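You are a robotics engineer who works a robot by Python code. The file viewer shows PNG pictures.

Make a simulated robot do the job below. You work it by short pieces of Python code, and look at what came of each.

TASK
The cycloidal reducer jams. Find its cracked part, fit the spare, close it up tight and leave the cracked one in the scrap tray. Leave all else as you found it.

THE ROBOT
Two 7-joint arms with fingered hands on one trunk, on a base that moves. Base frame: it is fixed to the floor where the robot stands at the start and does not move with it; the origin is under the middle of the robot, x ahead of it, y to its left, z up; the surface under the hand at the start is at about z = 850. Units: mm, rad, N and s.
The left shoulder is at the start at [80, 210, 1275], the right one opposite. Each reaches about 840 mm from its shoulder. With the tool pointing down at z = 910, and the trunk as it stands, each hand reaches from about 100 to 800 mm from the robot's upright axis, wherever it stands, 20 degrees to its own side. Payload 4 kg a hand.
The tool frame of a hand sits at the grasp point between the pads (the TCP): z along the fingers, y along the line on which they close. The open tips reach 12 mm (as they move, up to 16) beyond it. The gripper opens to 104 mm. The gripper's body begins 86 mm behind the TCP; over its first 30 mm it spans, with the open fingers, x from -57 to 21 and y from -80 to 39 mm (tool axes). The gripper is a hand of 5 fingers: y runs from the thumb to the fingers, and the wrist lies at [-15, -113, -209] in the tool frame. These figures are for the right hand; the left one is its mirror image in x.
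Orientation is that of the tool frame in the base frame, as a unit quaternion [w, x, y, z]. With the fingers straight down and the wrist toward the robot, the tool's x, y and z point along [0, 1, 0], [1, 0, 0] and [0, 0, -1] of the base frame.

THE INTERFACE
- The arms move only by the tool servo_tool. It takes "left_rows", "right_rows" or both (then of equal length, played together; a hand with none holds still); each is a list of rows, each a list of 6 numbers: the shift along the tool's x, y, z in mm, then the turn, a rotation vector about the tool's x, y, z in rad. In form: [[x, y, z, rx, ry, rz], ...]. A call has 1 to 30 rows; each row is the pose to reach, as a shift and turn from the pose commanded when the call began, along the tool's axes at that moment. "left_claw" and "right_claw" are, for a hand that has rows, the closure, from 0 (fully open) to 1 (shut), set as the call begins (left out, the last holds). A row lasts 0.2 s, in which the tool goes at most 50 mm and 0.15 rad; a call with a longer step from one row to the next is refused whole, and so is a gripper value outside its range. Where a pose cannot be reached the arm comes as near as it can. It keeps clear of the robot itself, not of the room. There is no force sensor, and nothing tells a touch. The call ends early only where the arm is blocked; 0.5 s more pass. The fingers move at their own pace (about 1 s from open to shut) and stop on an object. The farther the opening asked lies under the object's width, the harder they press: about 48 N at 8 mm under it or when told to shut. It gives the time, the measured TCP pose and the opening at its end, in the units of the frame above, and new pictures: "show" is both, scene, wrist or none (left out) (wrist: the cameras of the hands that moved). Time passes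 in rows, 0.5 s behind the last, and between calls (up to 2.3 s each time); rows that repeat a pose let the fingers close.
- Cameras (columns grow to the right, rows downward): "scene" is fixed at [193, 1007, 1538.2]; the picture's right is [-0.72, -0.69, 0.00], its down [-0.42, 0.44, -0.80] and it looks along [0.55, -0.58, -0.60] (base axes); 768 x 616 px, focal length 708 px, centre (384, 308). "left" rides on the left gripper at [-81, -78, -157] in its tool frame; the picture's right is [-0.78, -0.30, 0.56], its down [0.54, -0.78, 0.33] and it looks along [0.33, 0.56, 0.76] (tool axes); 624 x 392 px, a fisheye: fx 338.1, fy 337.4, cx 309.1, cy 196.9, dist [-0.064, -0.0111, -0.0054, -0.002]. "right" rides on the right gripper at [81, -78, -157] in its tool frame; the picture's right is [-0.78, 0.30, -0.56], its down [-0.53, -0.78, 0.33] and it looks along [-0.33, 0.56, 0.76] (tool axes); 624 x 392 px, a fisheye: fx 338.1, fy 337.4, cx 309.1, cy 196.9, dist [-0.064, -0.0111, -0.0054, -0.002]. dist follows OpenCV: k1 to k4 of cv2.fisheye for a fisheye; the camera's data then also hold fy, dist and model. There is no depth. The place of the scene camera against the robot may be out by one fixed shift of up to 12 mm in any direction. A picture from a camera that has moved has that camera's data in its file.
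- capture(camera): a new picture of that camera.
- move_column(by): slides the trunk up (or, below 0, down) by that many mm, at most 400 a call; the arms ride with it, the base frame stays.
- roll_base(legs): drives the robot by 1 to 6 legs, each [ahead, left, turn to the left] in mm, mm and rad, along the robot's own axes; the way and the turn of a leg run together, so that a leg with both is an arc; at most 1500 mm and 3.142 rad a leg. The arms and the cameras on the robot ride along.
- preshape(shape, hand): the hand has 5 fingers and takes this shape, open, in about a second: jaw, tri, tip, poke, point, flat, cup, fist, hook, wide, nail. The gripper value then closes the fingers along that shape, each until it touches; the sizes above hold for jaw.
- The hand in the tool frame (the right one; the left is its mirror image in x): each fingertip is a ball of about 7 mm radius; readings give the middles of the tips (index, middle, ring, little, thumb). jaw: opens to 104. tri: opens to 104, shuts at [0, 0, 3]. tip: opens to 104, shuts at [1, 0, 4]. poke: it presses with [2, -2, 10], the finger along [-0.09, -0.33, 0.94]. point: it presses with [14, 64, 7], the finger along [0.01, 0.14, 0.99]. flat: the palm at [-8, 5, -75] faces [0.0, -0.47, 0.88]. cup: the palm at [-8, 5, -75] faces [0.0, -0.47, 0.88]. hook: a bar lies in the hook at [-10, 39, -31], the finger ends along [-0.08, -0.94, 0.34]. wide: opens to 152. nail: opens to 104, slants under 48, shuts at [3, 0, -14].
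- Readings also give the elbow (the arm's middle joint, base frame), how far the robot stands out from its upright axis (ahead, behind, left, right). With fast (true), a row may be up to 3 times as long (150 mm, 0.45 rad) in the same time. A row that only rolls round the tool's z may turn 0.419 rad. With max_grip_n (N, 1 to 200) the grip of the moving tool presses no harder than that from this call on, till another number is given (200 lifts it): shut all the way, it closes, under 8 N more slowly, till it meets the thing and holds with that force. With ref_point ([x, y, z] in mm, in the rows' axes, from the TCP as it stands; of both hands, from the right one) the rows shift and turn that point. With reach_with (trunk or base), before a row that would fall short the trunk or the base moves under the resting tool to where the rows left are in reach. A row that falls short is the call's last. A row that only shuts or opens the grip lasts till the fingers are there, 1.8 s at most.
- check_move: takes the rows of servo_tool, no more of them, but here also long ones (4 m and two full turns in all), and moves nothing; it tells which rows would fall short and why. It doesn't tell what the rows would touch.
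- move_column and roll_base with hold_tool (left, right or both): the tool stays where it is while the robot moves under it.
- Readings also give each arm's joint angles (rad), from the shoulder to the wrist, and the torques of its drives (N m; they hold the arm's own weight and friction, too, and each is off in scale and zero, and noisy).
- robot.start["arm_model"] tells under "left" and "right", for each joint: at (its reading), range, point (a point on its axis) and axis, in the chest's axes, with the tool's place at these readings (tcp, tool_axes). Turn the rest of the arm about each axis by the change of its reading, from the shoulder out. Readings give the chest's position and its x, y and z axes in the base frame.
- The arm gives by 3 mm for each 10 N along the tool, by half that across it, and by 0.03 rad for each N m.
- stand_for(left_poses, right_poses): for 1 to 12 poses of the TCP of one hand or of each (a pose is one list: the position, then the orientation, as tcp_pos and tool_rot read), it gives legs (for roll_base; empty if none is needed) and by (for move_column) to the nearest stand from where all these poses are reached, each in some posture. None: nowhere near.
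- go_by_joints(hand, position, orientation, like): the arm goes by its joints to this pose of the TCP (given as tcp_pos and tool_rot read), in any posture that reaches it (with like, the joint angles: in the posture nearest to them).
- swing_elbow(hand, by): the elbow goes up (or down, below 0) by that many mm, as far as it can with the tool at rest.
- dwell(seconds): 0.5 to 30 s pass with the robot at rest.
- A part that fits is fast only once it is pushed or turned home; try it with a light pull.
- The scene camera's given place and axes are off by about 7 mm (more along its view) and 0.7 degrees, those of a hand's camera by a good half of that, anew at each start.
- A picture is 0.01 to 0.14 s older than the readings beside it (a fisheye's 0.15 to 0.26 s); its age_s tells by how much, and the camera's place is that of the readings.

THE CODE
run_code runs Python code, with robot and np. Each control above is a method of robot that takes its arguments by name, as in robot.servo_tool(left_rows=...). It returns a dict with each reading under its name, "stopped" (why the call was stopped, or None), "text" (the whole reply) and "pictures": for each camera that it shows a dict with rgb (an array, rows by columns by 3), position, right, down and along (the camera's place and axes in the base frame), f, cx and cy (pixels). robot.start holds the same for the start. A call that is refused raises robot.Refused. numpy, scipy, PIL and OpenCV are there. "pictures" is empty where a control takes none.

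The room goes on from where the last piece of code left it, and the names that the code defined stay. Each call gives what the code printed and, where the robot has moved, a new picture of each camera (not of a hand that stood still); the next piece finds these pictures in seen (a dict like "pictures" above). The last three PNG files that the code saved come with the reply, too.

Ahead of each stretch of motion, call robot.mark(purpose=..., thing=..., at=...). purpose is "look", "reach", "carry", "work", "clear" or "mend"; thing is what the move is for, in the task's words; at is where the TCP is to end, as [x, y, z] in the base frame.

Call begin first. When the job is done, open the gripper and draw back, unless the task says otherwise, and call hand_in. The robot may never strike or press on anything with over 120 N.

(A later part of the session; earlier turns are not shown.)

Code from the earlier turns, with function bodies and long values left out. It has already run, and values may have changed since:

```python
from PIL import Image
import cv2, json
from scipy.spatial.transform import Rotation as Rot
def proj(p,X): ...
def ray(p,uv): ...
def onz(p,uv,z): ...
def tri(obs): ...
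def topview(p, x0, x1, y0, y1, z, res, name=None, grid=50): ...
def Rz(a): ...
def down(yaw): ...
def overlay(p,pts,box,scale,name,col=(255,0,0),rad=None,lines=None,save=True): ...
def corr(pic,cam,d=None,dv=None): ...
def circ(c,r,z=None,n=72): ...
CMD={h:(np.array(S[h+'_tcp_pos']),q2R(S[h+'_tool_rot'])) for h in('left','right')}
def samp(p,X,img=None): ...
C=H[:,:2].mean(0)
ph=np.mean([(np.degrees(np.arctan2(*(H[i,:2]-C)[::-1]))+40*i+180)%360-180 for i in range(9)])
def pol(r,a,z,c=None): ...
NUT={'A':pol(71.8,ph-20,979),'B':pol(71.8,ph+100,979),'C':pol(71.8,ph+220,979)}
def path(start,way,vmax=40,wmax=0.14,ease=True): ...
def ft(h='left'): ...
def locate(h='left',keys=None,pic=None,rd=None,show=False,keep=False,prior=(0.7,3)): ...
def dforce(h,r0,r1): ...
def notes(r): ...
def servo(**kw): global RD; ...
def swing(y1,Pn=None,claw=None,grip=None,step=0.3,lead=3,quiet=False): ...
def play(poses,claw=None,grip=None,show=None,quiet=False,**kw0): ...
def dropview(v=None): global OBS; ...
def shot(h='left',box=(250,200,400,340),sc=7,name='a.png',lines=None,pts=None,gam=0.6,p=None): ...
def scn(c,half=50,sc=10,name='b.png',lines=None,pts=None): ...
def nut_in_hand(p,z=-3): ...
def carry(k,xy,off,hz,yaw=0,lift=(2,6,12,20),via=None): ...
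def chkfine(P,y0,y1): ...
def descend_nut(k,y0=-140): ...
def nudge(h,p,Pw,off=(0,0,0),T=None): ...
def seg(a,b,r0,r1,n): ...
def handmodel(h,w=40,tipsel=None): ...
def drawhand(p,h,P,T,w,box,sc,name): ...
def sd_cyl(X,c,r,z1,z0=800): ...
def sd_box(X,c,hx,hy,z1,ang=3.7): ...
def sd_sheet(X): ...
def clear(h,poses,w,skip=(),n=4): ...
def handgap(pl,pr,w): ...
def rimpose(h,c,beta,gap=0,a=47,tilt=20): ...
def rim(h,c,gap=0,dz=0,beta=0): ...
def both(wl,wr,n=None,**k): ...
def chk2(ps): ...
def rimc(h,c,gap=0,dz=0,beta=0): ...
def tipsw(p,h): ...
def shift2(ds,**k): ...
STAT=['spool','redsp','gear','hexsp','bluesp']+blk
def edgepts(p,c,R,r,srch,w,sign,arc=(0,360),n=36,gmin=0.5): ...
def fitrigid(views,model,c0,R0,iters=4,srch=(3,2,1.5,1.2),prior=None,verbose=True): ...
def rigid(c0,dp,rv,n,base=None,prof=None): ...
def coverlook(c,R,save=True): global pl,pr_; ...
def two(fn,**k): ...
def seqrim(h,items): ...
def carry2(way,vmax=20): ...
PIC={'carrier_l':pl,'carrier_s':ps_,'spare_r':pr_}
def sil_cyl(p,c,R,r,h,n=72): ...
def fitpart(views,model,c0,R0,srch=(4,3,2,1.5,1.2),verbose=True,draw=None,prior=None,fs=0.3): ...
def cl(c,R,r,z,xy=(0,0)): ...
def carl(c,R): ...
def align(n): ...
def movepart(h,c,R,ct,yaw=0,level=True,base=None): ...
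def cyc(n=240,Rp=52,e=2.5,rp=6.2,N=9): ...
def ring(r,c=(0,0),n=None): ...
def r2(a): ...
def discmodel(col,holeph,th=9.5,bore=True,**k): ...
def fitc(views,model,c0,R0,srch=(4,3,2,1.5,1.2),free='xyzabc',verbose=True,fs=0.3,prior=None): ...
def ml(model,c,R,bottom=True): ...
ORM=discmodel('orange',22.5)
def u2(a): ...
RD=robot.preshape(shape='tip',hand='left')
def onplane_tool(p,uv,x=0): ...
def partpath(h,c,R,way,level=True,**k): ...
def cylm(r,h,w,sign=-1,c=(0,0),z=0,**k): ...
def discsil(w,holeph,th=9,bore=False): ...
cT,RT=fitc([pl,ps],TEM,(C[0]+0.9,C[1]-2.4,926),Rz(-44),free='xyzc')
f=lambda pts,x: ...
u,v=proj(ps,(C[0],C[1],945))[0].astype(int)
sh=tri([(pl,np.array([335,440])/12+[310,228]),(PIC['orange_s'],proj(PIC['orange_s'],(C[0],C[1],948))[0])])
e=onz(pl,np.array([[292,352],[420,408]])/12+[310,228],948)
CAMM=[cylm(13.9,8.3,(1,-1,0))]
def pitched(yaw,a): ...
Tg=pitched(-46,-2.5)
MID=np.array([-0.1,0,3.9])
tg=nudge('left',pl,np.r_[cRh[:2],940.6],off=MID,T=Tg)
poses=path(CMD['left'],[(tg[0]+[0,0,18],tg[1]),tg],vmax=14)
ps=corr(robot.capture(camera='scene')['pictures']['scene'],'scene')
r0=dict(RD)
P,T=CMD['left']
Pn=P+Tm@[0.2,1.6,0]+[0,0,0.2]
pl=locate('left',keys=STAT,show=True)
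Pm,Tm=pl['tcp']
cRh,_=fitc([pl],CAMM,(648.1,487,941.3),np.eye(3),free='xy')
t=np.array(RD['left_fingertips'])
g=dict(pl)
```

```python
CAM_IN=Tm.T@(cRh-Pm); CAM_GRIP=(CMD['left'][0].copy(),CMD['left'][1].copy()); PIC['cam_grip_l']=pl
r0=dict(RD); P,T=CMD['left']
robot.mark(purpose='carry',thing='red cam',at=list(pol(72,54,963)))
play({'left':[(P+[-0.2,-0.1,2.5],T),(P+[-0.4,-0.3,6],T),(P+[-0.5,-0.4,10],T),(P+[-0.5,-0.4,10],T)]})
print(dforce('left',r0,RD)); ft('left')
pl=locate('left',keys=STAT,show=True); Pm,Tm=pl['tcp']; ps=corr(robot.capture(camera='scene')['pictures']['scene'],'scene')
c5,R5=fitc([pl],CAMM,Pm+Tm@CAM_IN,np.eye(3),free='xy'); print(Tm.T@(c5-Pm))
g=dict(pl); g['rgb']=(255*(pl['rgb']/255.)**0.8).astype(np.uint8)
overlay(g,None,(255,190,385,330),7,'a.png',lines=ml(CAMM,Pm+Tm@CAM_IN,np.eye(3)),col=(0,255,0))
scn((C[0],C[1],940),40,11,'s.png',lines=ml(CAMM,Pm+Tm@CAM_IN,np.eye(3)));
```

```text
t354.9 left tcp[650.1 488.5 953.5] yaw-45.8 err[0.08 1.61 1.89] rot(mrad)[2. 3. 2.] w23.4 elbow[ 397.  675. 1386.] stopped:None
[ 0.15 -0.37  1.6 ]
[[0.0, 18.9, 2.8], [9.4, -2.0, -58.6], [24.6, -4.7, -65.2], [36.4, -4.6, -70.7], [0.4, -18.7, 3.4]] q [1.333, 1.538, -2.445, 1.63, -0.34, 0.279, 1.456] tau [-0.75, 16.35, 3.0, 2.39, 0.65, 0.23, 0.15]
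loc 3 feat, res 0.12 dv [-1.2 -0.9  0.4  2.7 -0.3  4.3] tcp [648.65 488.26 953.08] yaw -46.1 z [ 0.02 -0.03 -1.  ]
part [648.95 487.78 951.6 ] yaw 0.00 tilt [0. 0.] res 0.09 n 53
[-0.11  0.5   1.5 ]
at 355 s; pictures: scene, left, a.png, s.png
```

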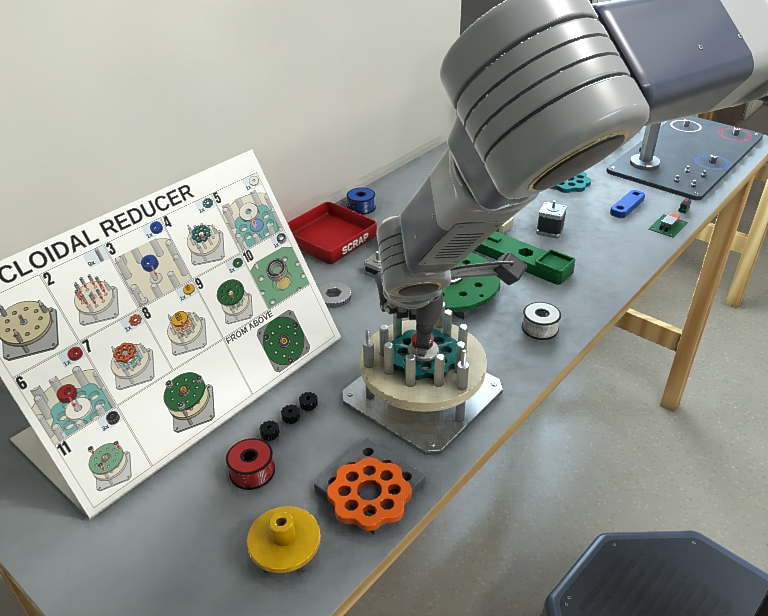

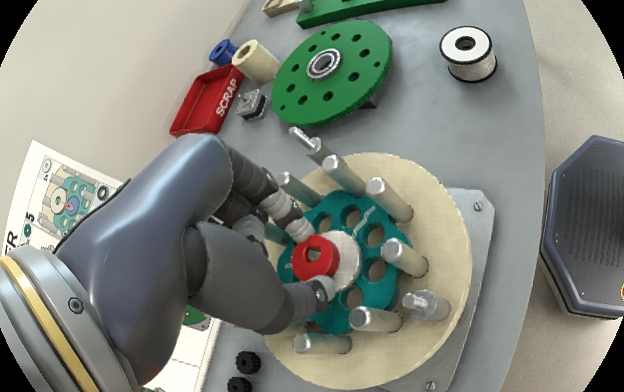

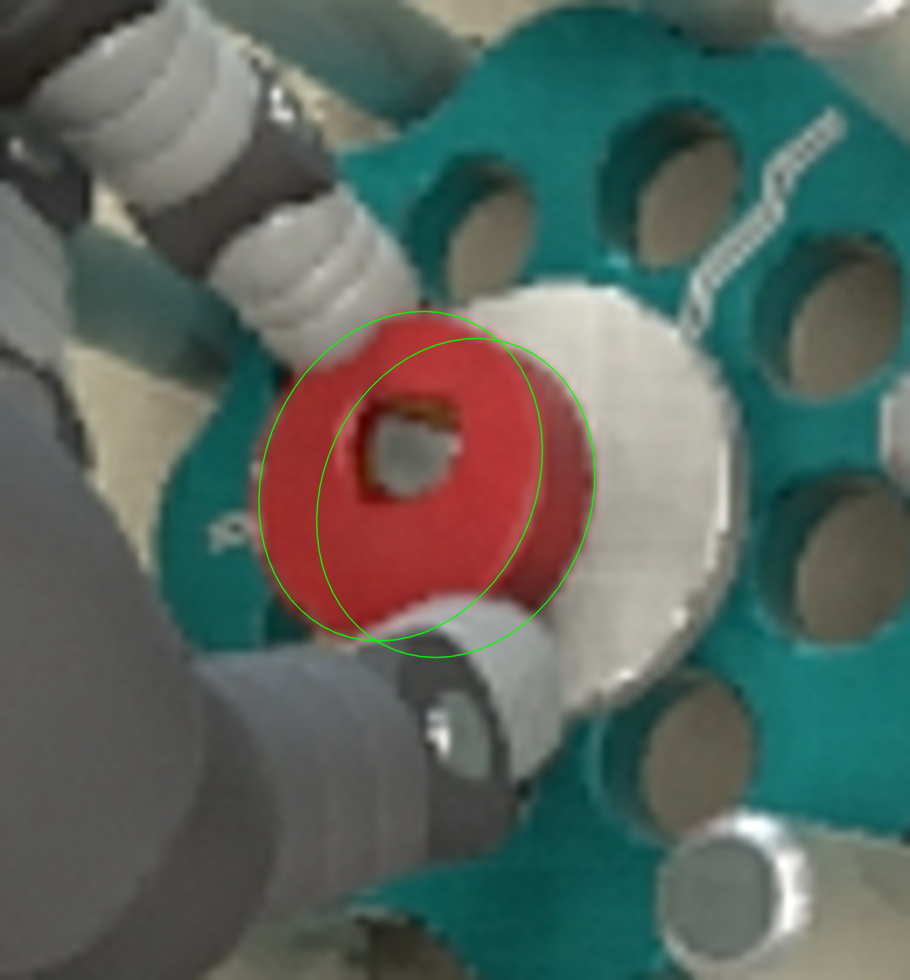

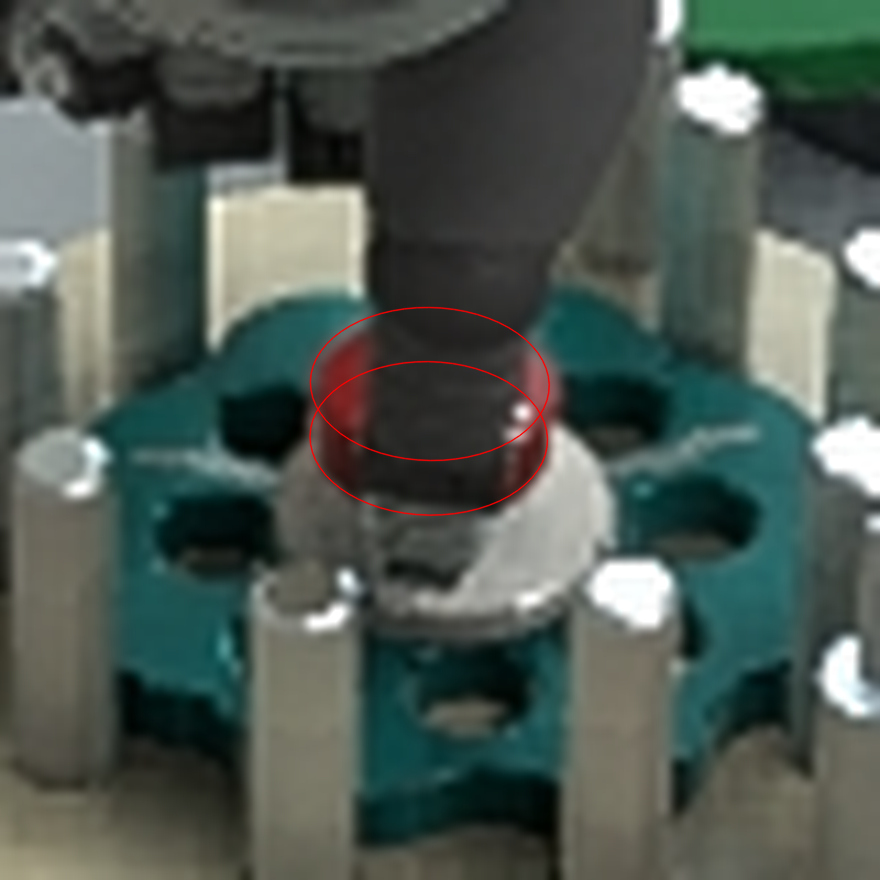

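```python
PIC['cam_lift_l']=pl
print({k:np.round(v,1) for k,v in NUT.items()})
SB=pol(72,54,974)
cc=Pm+Tm@CAM_IN
def sh_(ct): return (CMD['left'][0]+np.array(ct)-cc,CMD['left'][1])
ctB=np.r_[SB[:2]+2.5*u2(92)[:2],987]
poses=[sh_(cc+[0,0,4]),sh_(cc+[0,0,10])]
poses+=path(poses[-1],[sh_(cc+[0,0,30]),sh_(cc+[12,17,40]),sh_(ctB+[-5,-7,4]),sh_(ctB)],vmax=22,ease=False)
play({'left':poses+[poses[-1]]})
ft('left')
pl=locate('left',keys=STAT,show=True); Pm,Tm=pl['tcp']; ps=corr(robot.capture(camera='scene')['pictures']['scene'],'scene')
c5,R5=fitc([pl],CAMM,Pm+Tm@CAM_IN,np.eye(3),free='xy'); print(Tm.T@(c5-Pm))
g=dict(pl); g['rgb']=(255*(pl['rgb']/255.)**0.8).astype(np.uint8)
overlay(g,None,(275,215,375,305),10,'a.png',lines=[circ(SB,3),circ(SB,7,953)],col=(0,255,0))
scn(SB,30,15,'s.png',lines=ml(CAMM,c5,np.eye(3))+[circ(SB,3)]);
```

```text
{'A': array([677.3, 418.6, 978.1]), 'B': array([690.7, 542.6, 978.1]), 'C': array([576.6, 492.1, 978.1])}
t356.8 left tcp[691.7 544.7 987.9] yaw-46.1 err[-0.01  0.05  0.9 ] rot(mrad)[ 0.  3. -1.] w23.4 elbow[ 403.  675. 1404.] stopped:None
[[0.0, 18.9, 2.8], [9.4, -2.0, -58.6], [25.5, -4.6, -65.0], [36.4, -4.6, -70.7], [0.4, -18.7, 3.4]] q [1.312, 1.609, -2.349, 1.445, -0.325, 0.524, 1.503] tau [0.21, 18.89, 2.98, 0.43, 0.56, 0.05, 0.06]
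loc 4 feat, res 0.11 dv [-0.1 -0.5  0.1  2.6 -1.8 -0.5] tcp [691.3  544.98 987.73] yaw -46.0 z [ 0.02 -0.03 -1.  ]
part [691.33 544.07 986.26] yaw 0.00 tilt [0. 0.] res 0.06 n 54
[-0.6   0.62  1.5 ]
at 357 s; pictures: scene, left, a.png, s.png
```

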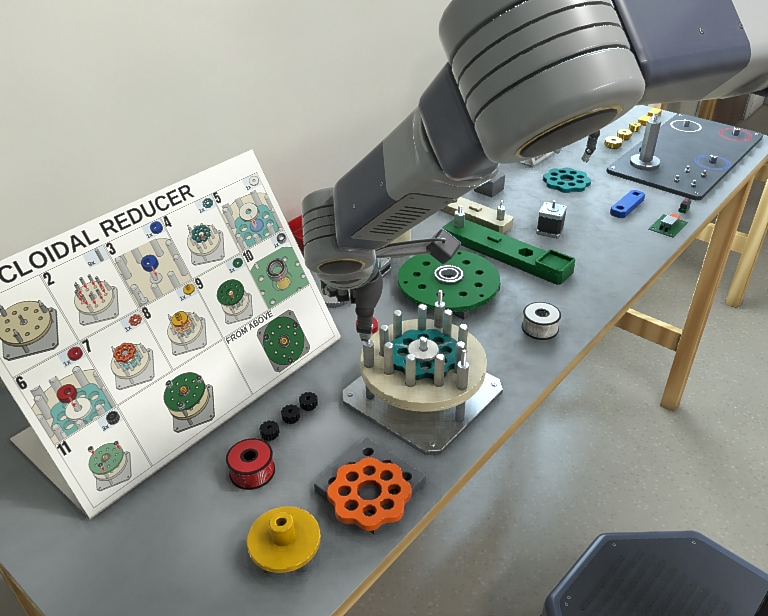

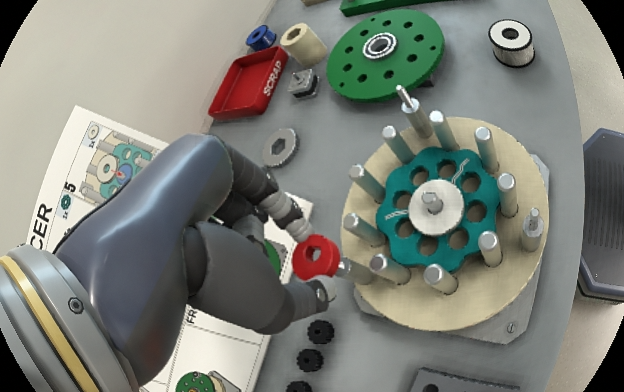

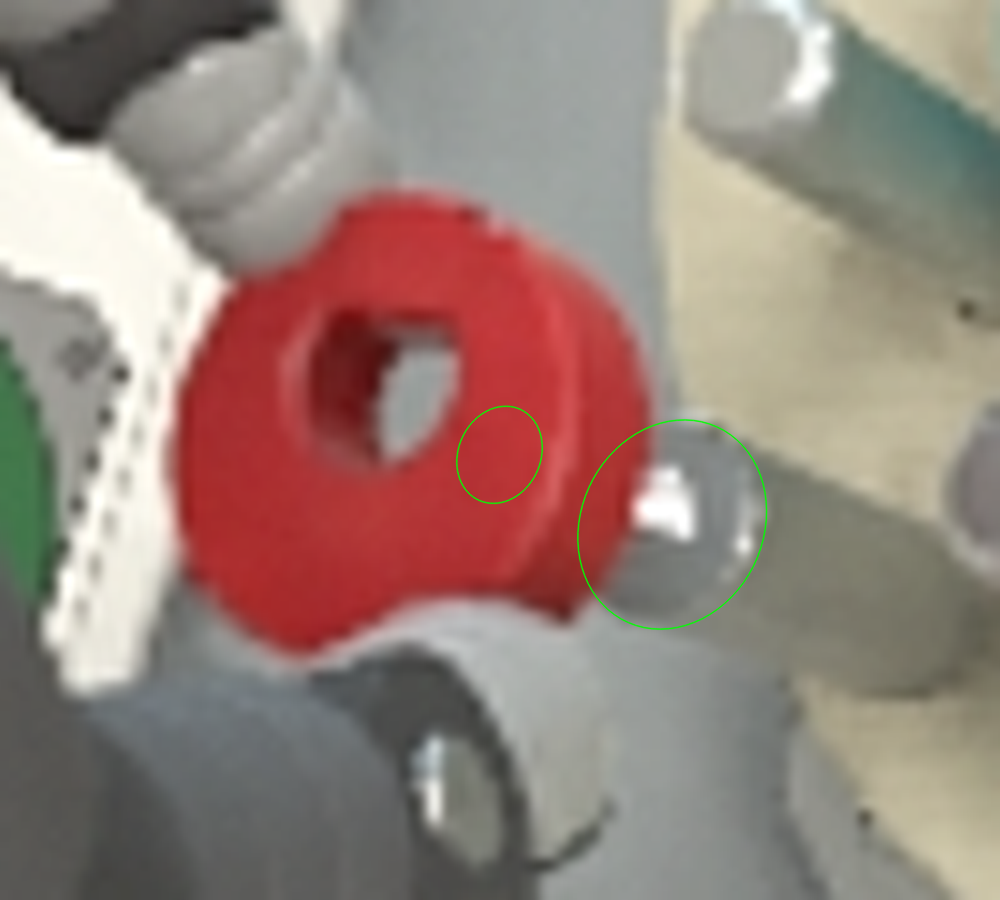

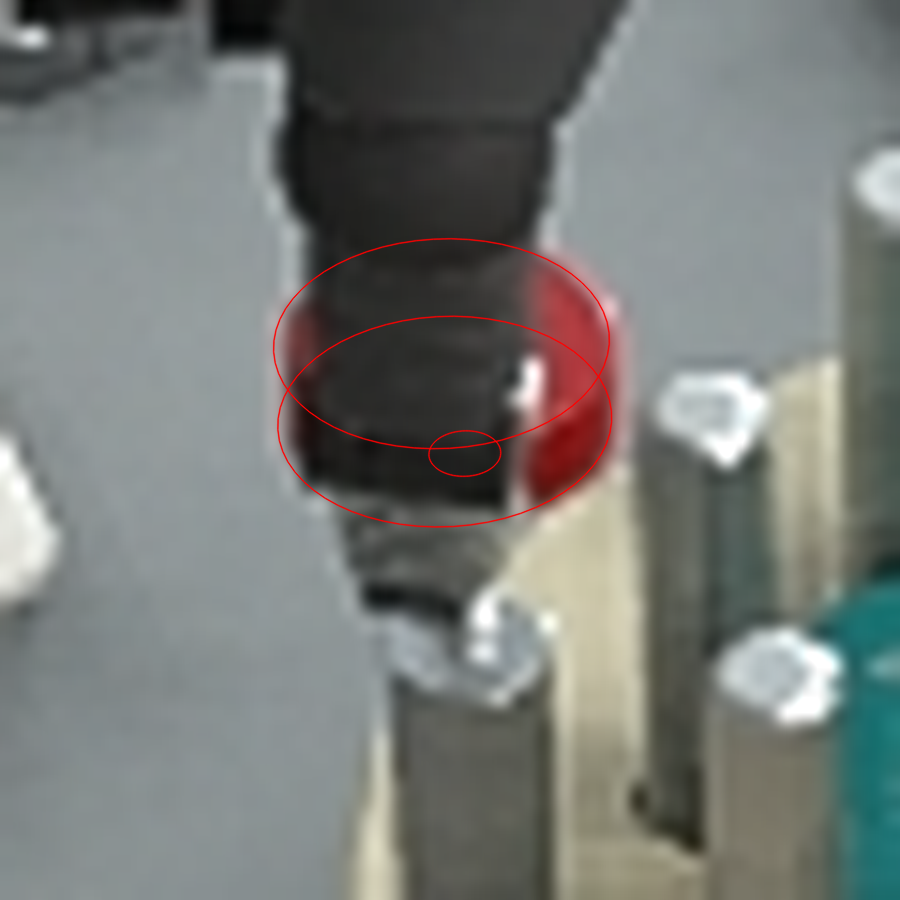

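```python
PIC['cam_air_l']=pl
def dshape(r,f,n=60):
    """D outline, flat at distance f towards +x"""
    a0=np.arccos(f/r); a=np.linspace(a0,2*np.pi-a0,n); X=np.c_[np.cos(a),np.sin(a)]*r; U=X/r
    y=np.linspace(-1,1,14)[1:-1]*np.sqrt(r*r-f*f); return np.vstack([X,np.c_[np.full(len(y),f),y]]),np.vstack([U,np.tile([1,0],(len(y),1))])
X,U=dshape(5.2,3.7)
CAMD=[cylm(13.9,8.3,(1,-1,0)),dict(X=X+[2.5,0],U=-U,z=0,h=8.3,w=(1,-1,0),sign=-1,gmin=0.8)]
c5,R5=fitc([pl],CAMD,c5,Rz(-88),free='xyc',srch=(2,1.5,1.2))
g=dict(pl); g['rgb']=(255*(pl['rgb']/255.)**0.8).astype(np.uint8)
overlay(g,None,(285,228,360,288),13,'a.png',lines=ml(CAMD,c5,R5)+[circ(SB,7,953)],col=(0,255,0))
top=topview(pl,c5[0]-18,c5[0]+18,c5[1]-18,c5[1]+18,c5[2],0.04,'b.png',grid=5)
print(onz(pl,np.array([[765,520],[690,410],[680,625]])/10+[275,215],953))
```

```text
part [691.4  543.96 986.26] yaw -83.58 tilt [0. 0.] res 0.09 n 118
[[683.91 540.59 953.  ]
 [692.09 535.19 953.  ]
 [687.21 548.73 953.  ]]
at 357 s; pictures: a.png, b.png
```

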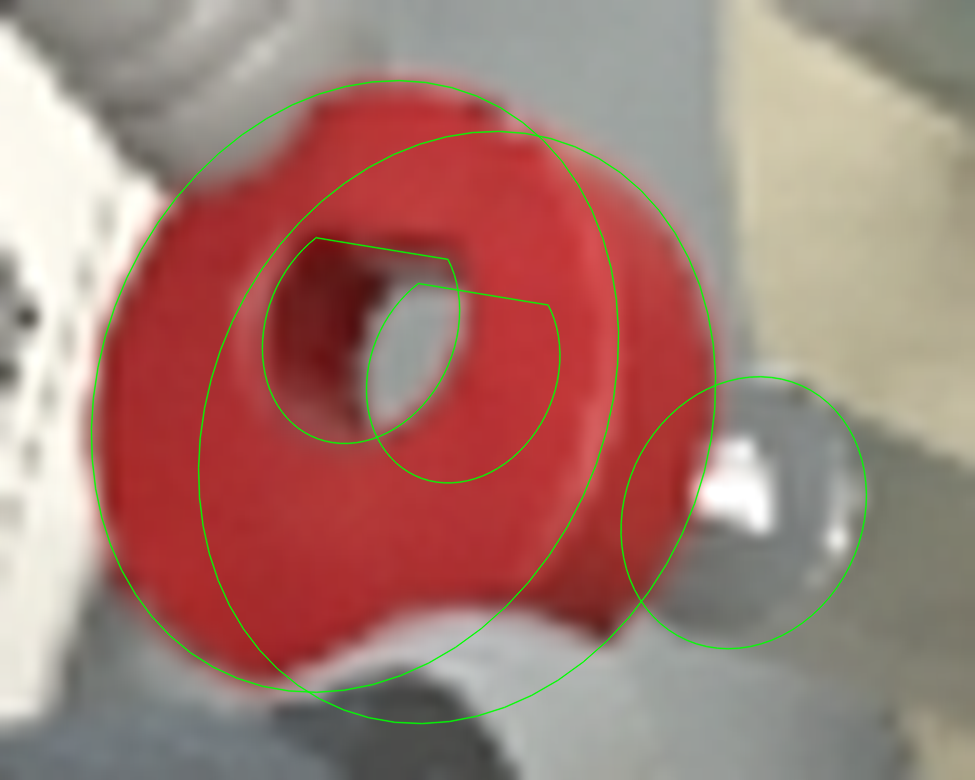

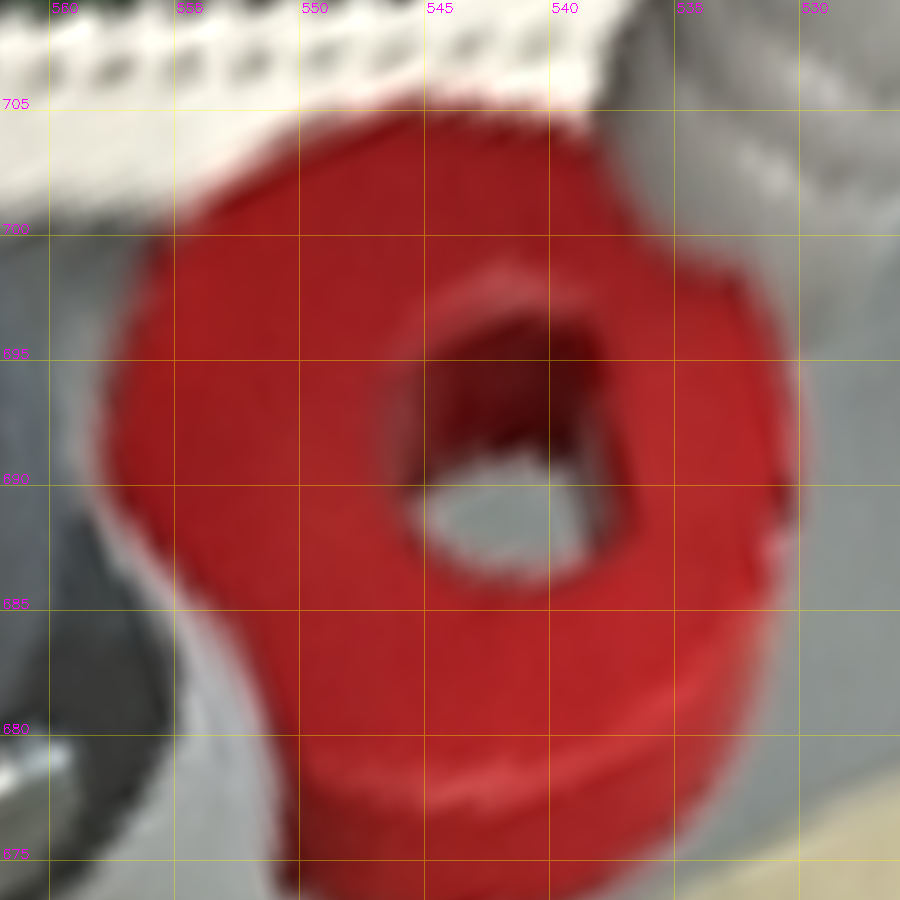

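```python
P,T=CMD['left']; Pn=P+[-0.6,0.4,0]
play({'left':[(Pn-[0,0,2.5],T),(Pn-[0,0,6],T),(Pn-[0,0,9.5],T),(Pn-[0,0,9.5],T)]})
ft('left')
pl=locate('left',keys=STAT,show=True); Pm,Tm=pl['tcp']
c5,R5=fitc([pl],CAMM,Pm+Tm@CAM_IN,np.eye(3),free='xy'); print(Tm.T@(c5-Pm))
g=dict(pl); g['rgb']=(255*(pl['rgb']/255.)**0.8).astype(np.uint8)
overlay(g,None,(275,215,375,305),9,'a.png',lines=[circ(SB,3),circ(SB,7,953)],col=(0,255,0));
```

```text
t357.6 left tcp[689.7 546.9 978.1] yaw-45.9 err[-1.41  1.85  0.6 ] rot(mrad)[1. 5. 1.] w23.4 elbow[ 402.  672. 1395.] stopped:None
[[0.0, 18.9, 2.8], [9.4, -2.0, -58.6], [25.5, -4.6, -65.0], [36.4, -4.6, -70.7], [0.4, -18.7, 3.4]] q [1.311, 1.58, -2.354, 1.422, -0.33, 0.52, 1.489] tau [-0.3, 18.29, 2.87, 0.39, 0.59, 0.07, 0.0]
loc 4 feat, res 0.15 dv [ 0.   0.4 -0.6 -1.4 -0.9 -0.7] tcp [689.98 546.68 978.72] yaw -45.9 z [ 0.03 -0.04 -1.  ]
part [690.07 545.79 977.25] yaw 0.00 tilt [0. 0.] res 0.06 n 54
[-0.54  0.64  1.5 ]
at 358 s; pictures: scene, left, a.png
```

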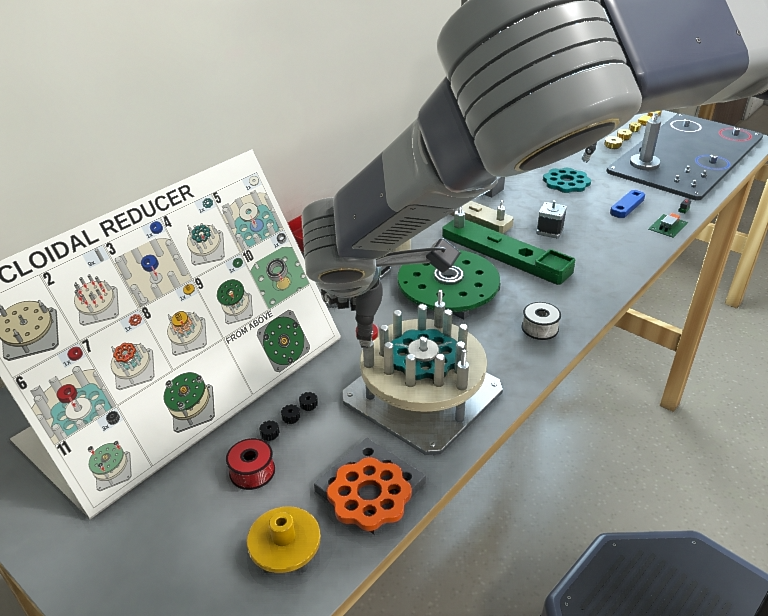

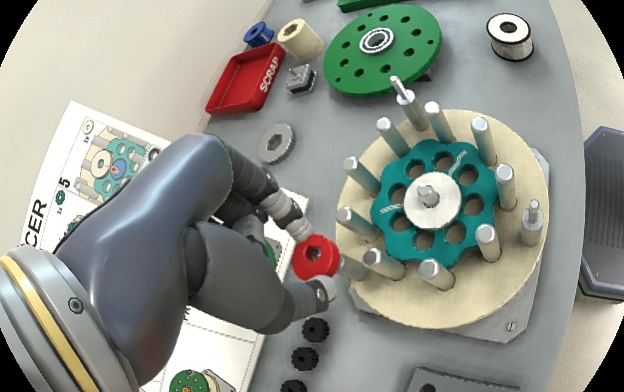

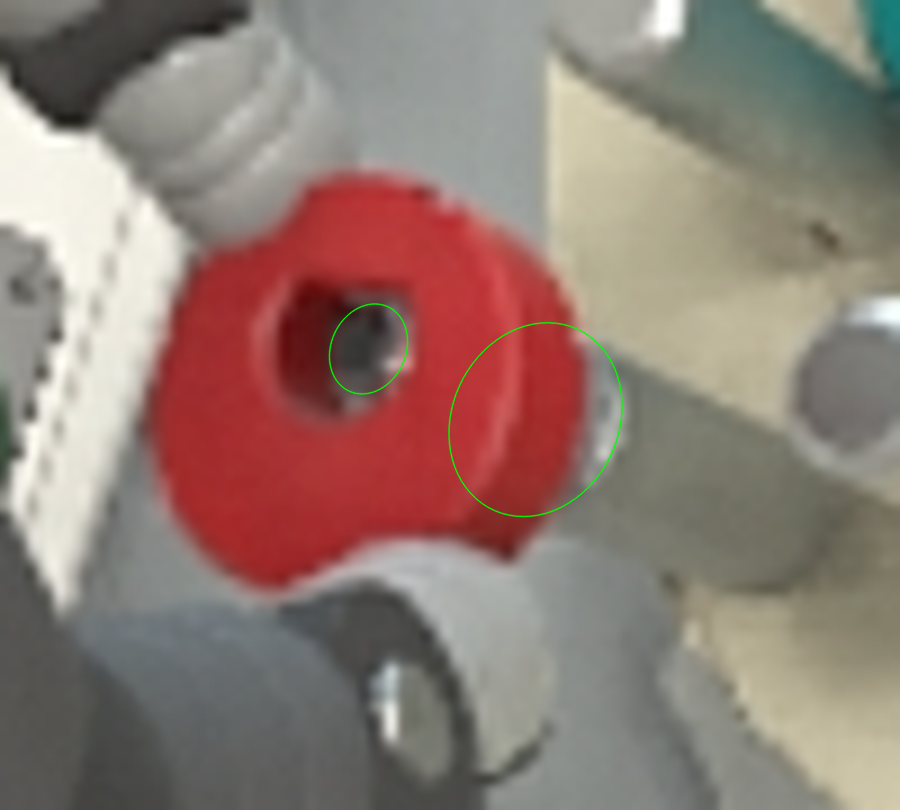

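```python
P,T=CMD['left']; Pn=P+[0.4,-1.0,0]
play({'left':[(Pn-[0,0,5],T),(Pn-[0,0,11],T),(Pn-[0,0,14.5],T),(Pn-[0,0,16.0],T),(Pn-[0,0,16.0],T)]})
ft('left')
pl=locate('left',keys=STAT,show=True); Pm,Tm=pl['tcp']; ps=corr(robot.capture(camera='scene')['pictures']['scene'],'scene')
c5,R5=fitc([pl],CAMM,Pm+Tm@CAM_IN,np.eye(3),free='xy'); print(Tm.T@(c5-Pm))
PIC['sp_l']=pl; PIC['sp_s']=ps
g=dict(pl); g['rgb']=(255*(pl['rgb']/255.)**0.8).astype(np.uint8)
overlay(g,None,(275,215,375,305),7,'a.png',lines=[circ(SB,3),circ(SB,7,953)],col=(0,255,0));
u,v=proj(pl,(C[0],C[1],932))[0].astype(int); overlay(pl,None,(u-45,v-45,u+45,v+45),11,'b.png')
u,v=proj(ps,(C[0],C[1],932))[0].astype(int); overlay(ps,None,(u-25,v-22,u+25,v+22),20,'s.png');
```

```text
t358.7 left tcp[691.4 544.7 963.9] yaw-45.9 err[-0.11  0.65  2.4 ] rot(mrad)[4. 4. 1.] w23.4 elbow[ 404.  676. 1382.] stopped:None
[[0.0, 18.9, 2.8], [9.4, -2.0, -58.6], [25.5, -4.6, -65.0], [36.4, -4.6, -70.7], [0.4, -18.7, 3.4]] q [1.302, 1.538, -2.363, 1.393, -0.335, 0.51, 1.47] tau [-0.53, 18.14, 2.72, 0.48, 0.57, 0.05, 0.08]
loc 4 feat, res 0.2 dv [-0.6 -1.1 -0.   0.9 -1.8  1.4] tcp [690.15 545.08 963.87] yaw -46.0 z [ 0.02 -0.03 -1.  ]
part [690.33 544.18 962.39] yaw 0.00 tilt [0. 0.] res 0.06 n 50
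[-0.49  0.72  1.51]
at 359 s; pictures: scene, left, a.png, b.png, s.png
```

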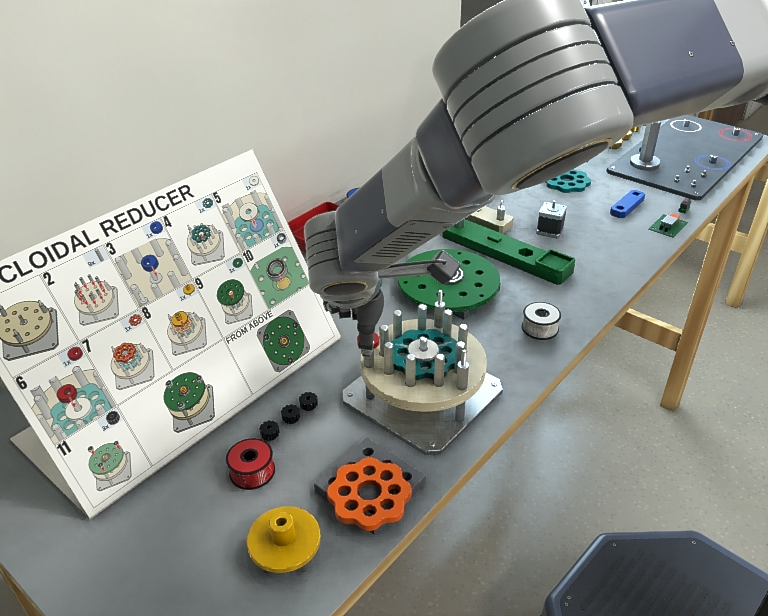

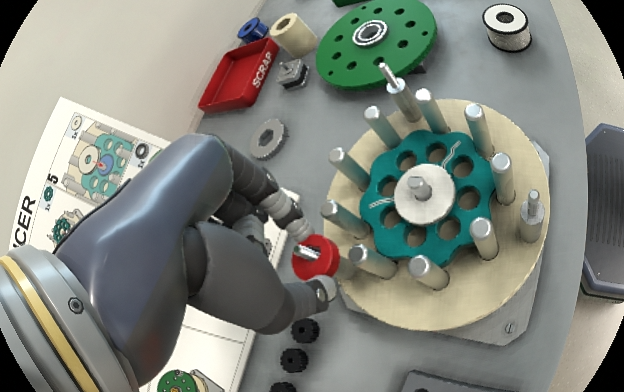

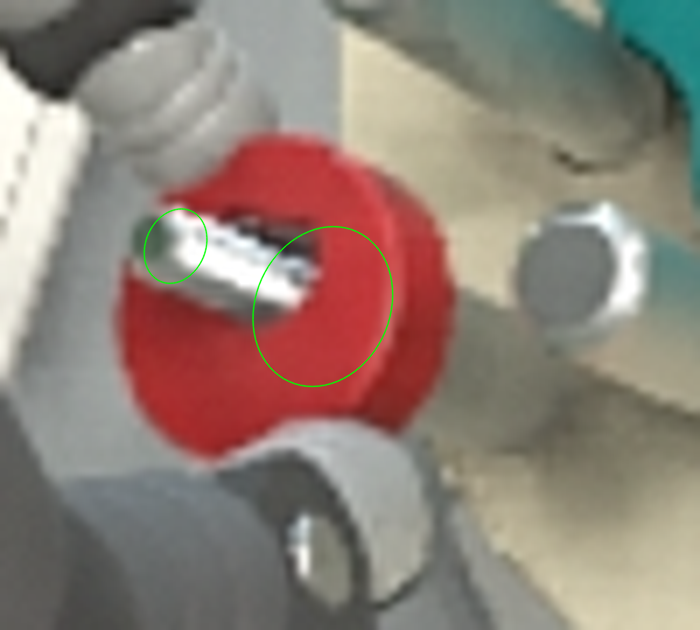

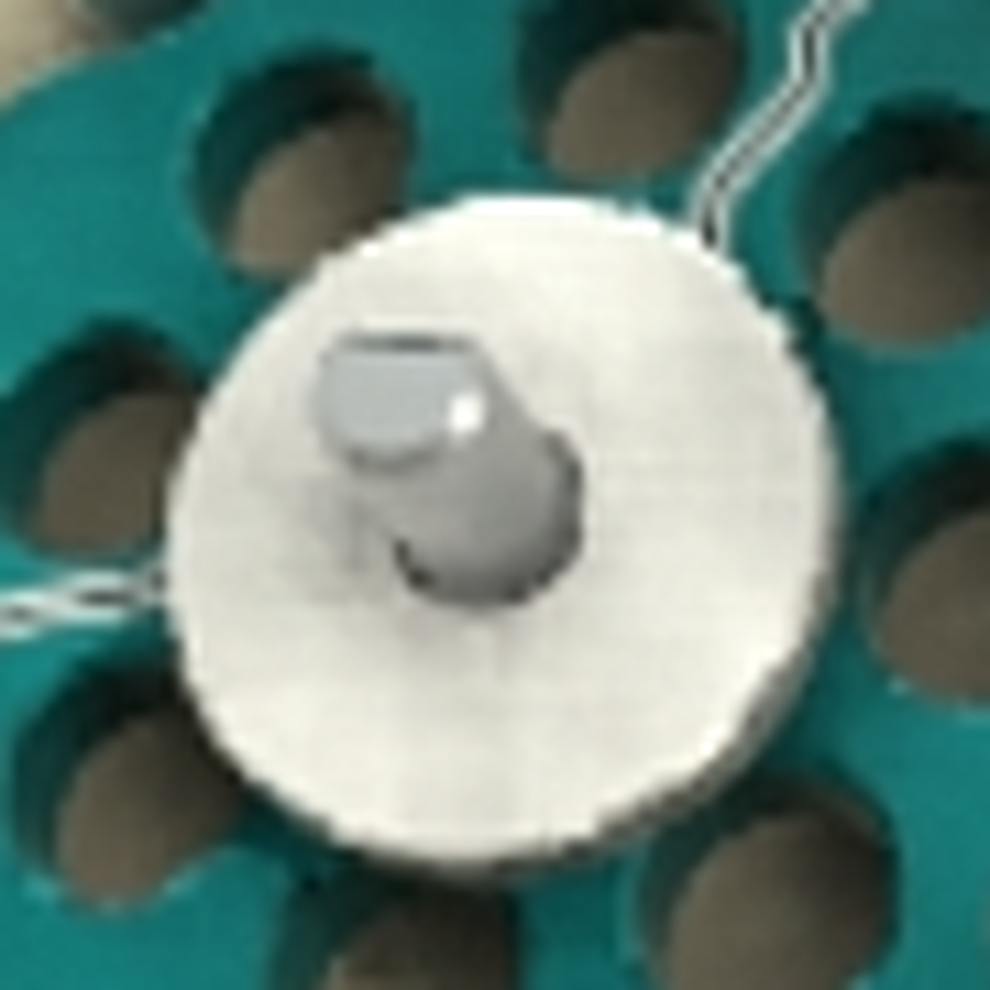

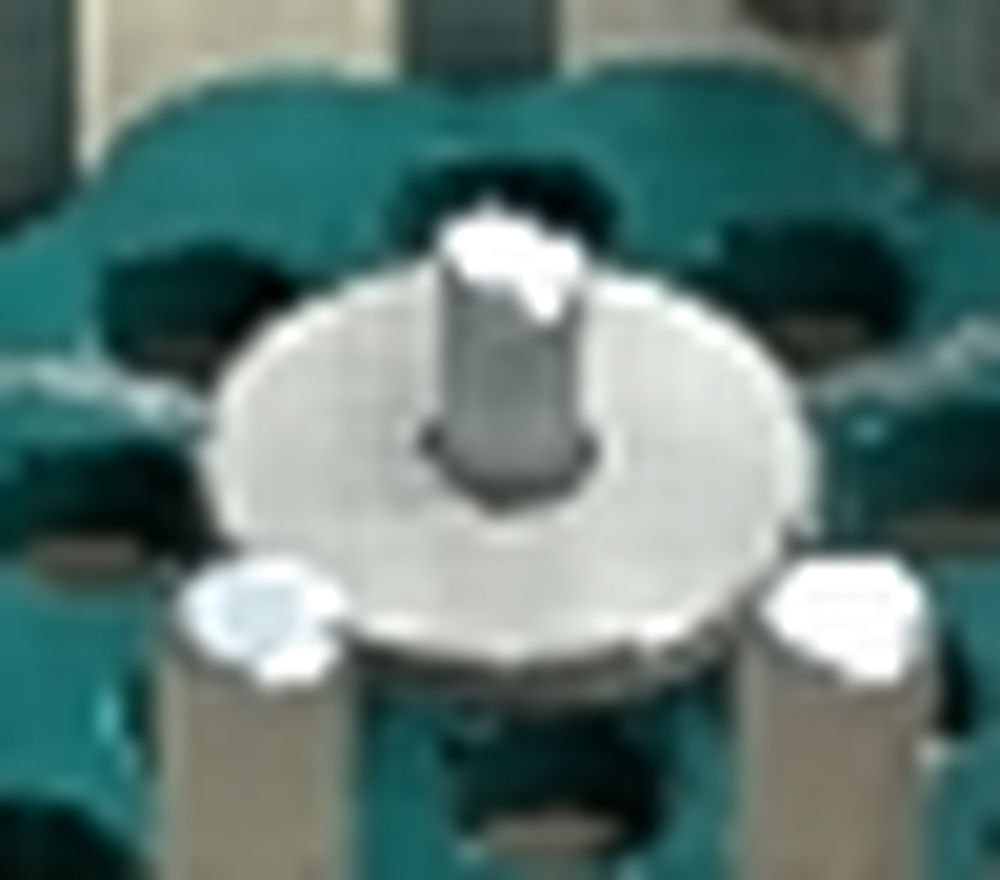

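```python
SPT=[cylm(19.8,0,(0.6,0.2,0.2),gmin=1.5)]
for r in (19.5,19.8,20.1):
    SPT=[cylm(r,0,(0.6,0.2,0.2),gmin=1.5)]; fitc([pl,ps],SPT,(C[0],C[1],932.5),np.eye(3),free='xyz',srch=(1.5,1.2,1))
for th in (7,8,9):
    TEM=discsil((-1,0.5,0.5),0,th); print(th,end=' '); cT,RT=fitc([pl,ps,PIC['cam_l']],TEM,(C[0]+0.9,C[1]-2.4,925),Rz(-44),free='xyzc')
TEM=discsil((-1,0.5,0.5),0,8); cT,RT=fitc([pl,ps,PIC['cam_l']],TEM,(C[0]+0.9,C[1]-2.4,925),Rz(-44),free='xyzc')
# profile across the near edge of the spacer, and of the disc, as heights
for p,ang in ((ps,131),(pl,125)):
    zs=np.arange(936,920,-1.0); print([ (int(z),int(samp(p,[pol(20,ang,z)],p['rgb'][:,:,0].astype(float))[0])) for z in zs])
X,U=cyc(); 
for ang in (136,91):
    b=cT+43.3*u2(ang); zs=np.arange(929,912,-1.0); print([(int(z),[int(samp(ps,[np.r_[b[:2],z]],ps['rgb'][:,:,k].astype(float))[0]) for k in (0,1)]) for z in zs])
g=dict(pl); g['rgb']=(255*(pl['rgb']/255.)**0.8).astype(np.uint8)
overlay(g,None,(340,110,520,290),5.5,'a.png',lines=ml(TEM,cT,RT)[:2]+ml(TEM,cT,RT)[2::2]+[circ((C[0],C[1],932.5),19.8)],col=(255,0,255));
e=onz(pl,np.array([[335,340],[470,342]])/11+[proj(pl,(C[0],C[1],932))[0].astype(int)-45],948); print(e,np.degrees(np.arctan2(*(e[1]-e[0])[1::-1])))
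```

```text
part [647.89 485.8  933.27] yaw 0.00 tilt [0. 0.] res 0.21 n 114
part [648.35 485.48 932.53] yaw 0.00 tilt [0. 0.] res 0.10 n 115
part [648.69 485.15 931.73] yaw 0.00 tilt [0. 0.] res 0.11 n 116
7 part [650.07 481.68 923.54] yaw -44.49 tilt [0. 0.] res 0.17 n 885
8 part [650.18 481.67 923.56] yaw -44.51 tilt [0. 0.] res 0.17 n 873
9 part [650.32 481.66 923.52] yaw -44.50 tilt [0. 0.] res 0.18 n 861
part [650.18 481.67 923.56] yaw -44.51 tilt [0. 0.] res 0.17 n 873
[(936, 197), (935, 200), (934, 204), (933, 210), (932, 196), (931, 133), (930, 91), (929, 66), (928, 48), (927, 33), (926, 20), (925, 12), (924, 7), (923, 6), (922, 7), (921, 7)]
[(936, 238), (935, 242), (934, 228), (933, 203), (932, 168), (931, 131), (930, 101), (929, 81), (928, 74), (927, 64), (926, 54), (925, 38), (924, 28), (923, 24), (922, 26), (921, 28)]
[(929, [39, 85]), (928, [35, 86]), (927, [24, 71]), (926, [13, 54]), (925, [3, 33]), (924, [0, 26]), (923, [0, 24]), (922, [2, 24]), (921, [4, 24]), (920, [4, 22]), (919, [5, 21]), (918, [8, 20]), (917, [28, 37]), (916, [51, 56]), (915, [52, 54]), (914, [54, 54]), (913, [57, 57])]
[(929, [38, 120]), (928, [39, 112]), (927, [15, 75]), (926, [3, 46]), (925, [0, 26]), (924, [0, 22]), (923, [0, 20]), (922, [2, 18]), (921, [3, 16]), (920, [3, 14]), (919, [10, 19]), (918, [21, 27]), (917, [43, 47]), (916, [63, 64]), (915, [66, 67]), (914, [67, 68]), (913, [66, 66])]
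[[653.66 482.55 948.  ]
 [645.98 481.65 948.  ]] -173.3522366642571
at 359 s; pictures: a.png
```

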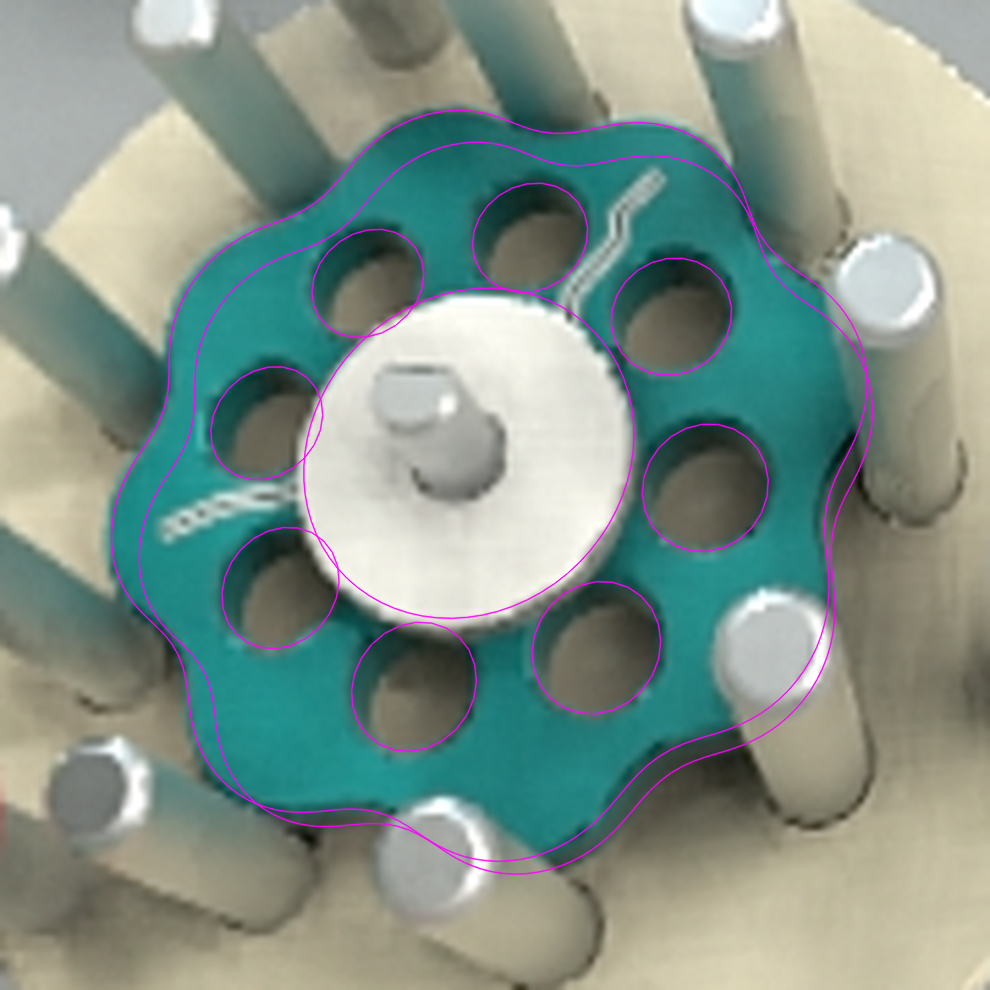

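```python
def disctop(w,holeph,bore=False,rh=7.75,grow=0.0):
    X,U=cyc(); M=[dict(X=X+grow*U,U=U,z=0,h=0,w=w,sign=-1,gmin=0.7)]
    for j in range(8):
        a=np.radians(holeph+45*j); X,U=ring(rh,(28.5*np.cos(a),28.5*np.sin(a)))
        M.append(dict(X=X,U=-U,z=0,h=0,w=w,sign=-1,gmin=0.7))
    if bore:
        X,U=ring(14.5); M.append(dict(X=X,U=-U,z=0,h=0,w=w,sign=-1,gmin=0.7))
    return M
TEM=disctop((-0.8,0.5,0.5),0,grow=-0.2)
cT,RT=fitc([pl,ps,PIC['cam_l'],PIC['cam_grip_l']],TEM,(C[0]+0.5,C[1]-2.4,926),Rz(-44),free='xyzc')
for p in (pl,ps,PIC['cam_l'],PIC['cam_grip_l']): fitc([p],TEM,(C[0]+0.5,C[1]-2.4,926),Rz(-44),free='xyc')
print('orange, early')
OO=[ORM[0]]
for k in ('carrier_l','carrier_s','car_grip_l','car_grip_s','car_lift_l','car_lift_s'):
    print(k,end=' '); fitc([PIC[k]],OO,(648,486.9,941),Rz(-65.5),free='c')
c_,R_=fitc([PIC['carrier_l']],OO,(648,486.9,941),Rz(-65.5),free='xyc')
u,v=proj(PIC['carrier_l'],(C[0],C[1],941))[0].astype(int)
overlay(PIC['carrier_l'],None,(u-80,v-80,u+80,v+80),6,'a.png',lines=ml(OO,c_,R_),col=(0,255,0));
im=topview(pl,C[0]-65,C[0]+65,C[1]-65,C[1]+65,926,0.13,None,grid=0)
for k in range(9):
    q=pol(52,ph+40*k,926); cv2.circle(im,(int((C[1]+65-q[1])/0.13),int((C[0]+65-q[0])/0.13)),int(6/0.13),(255,0,255),1)
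Image.fromarray(im).save('b.png')
```

```text
part [649.9  481.68 924.14] yaw -44.28 tilt [0. 0.] res 0.18 n 1232
part [649.29 482.33 926.  ] yaw -44.34 tilt [0. 0.] res 0.16 n 391
part [648.19 482.51 926.  ] yaw -44.04 tilt [0. 0.] res 0.11 n 248
part [648.23 481.59 926.  ] yaw -44.12 tilt [0. 0.] res 0.17 n 338
part [648.93 481.92 926.  ] yaw -44.15 tilt [0. 0.] res 0.27 n 240
orange, early
carrier_l part [648.  486.9 941. ] yaw -62.69 tilt [0. 0.] res 0.33 n 182
carrier_s part [648.  486.9 941. ] yaw -63.91 tilt [0. 0.] res 0.10 n 137
car_grip_l part [648.  486.9 941. ] yaw -68.11 tilt [0. 0.] res 0.31 n 149
car_grip_s part [648.  486.9 941. ] yaw -67.03 tilt [0. 0.] res 0.09 n 124
car_lift_l part [648.  486.9 941. ] yaw -68.16 tilt [0. 0.] res 0.50 n 131
car_lift_s part [648.  486.9 941. ] yaw -65.68 tilt [0. 0.] res 0.08 n 96
part [648.49 487.89 941.  ] yaw -62.93 tilt [0. 0.] res 0.15 n 192
at 359 s; pictures: a.png, b.png
```

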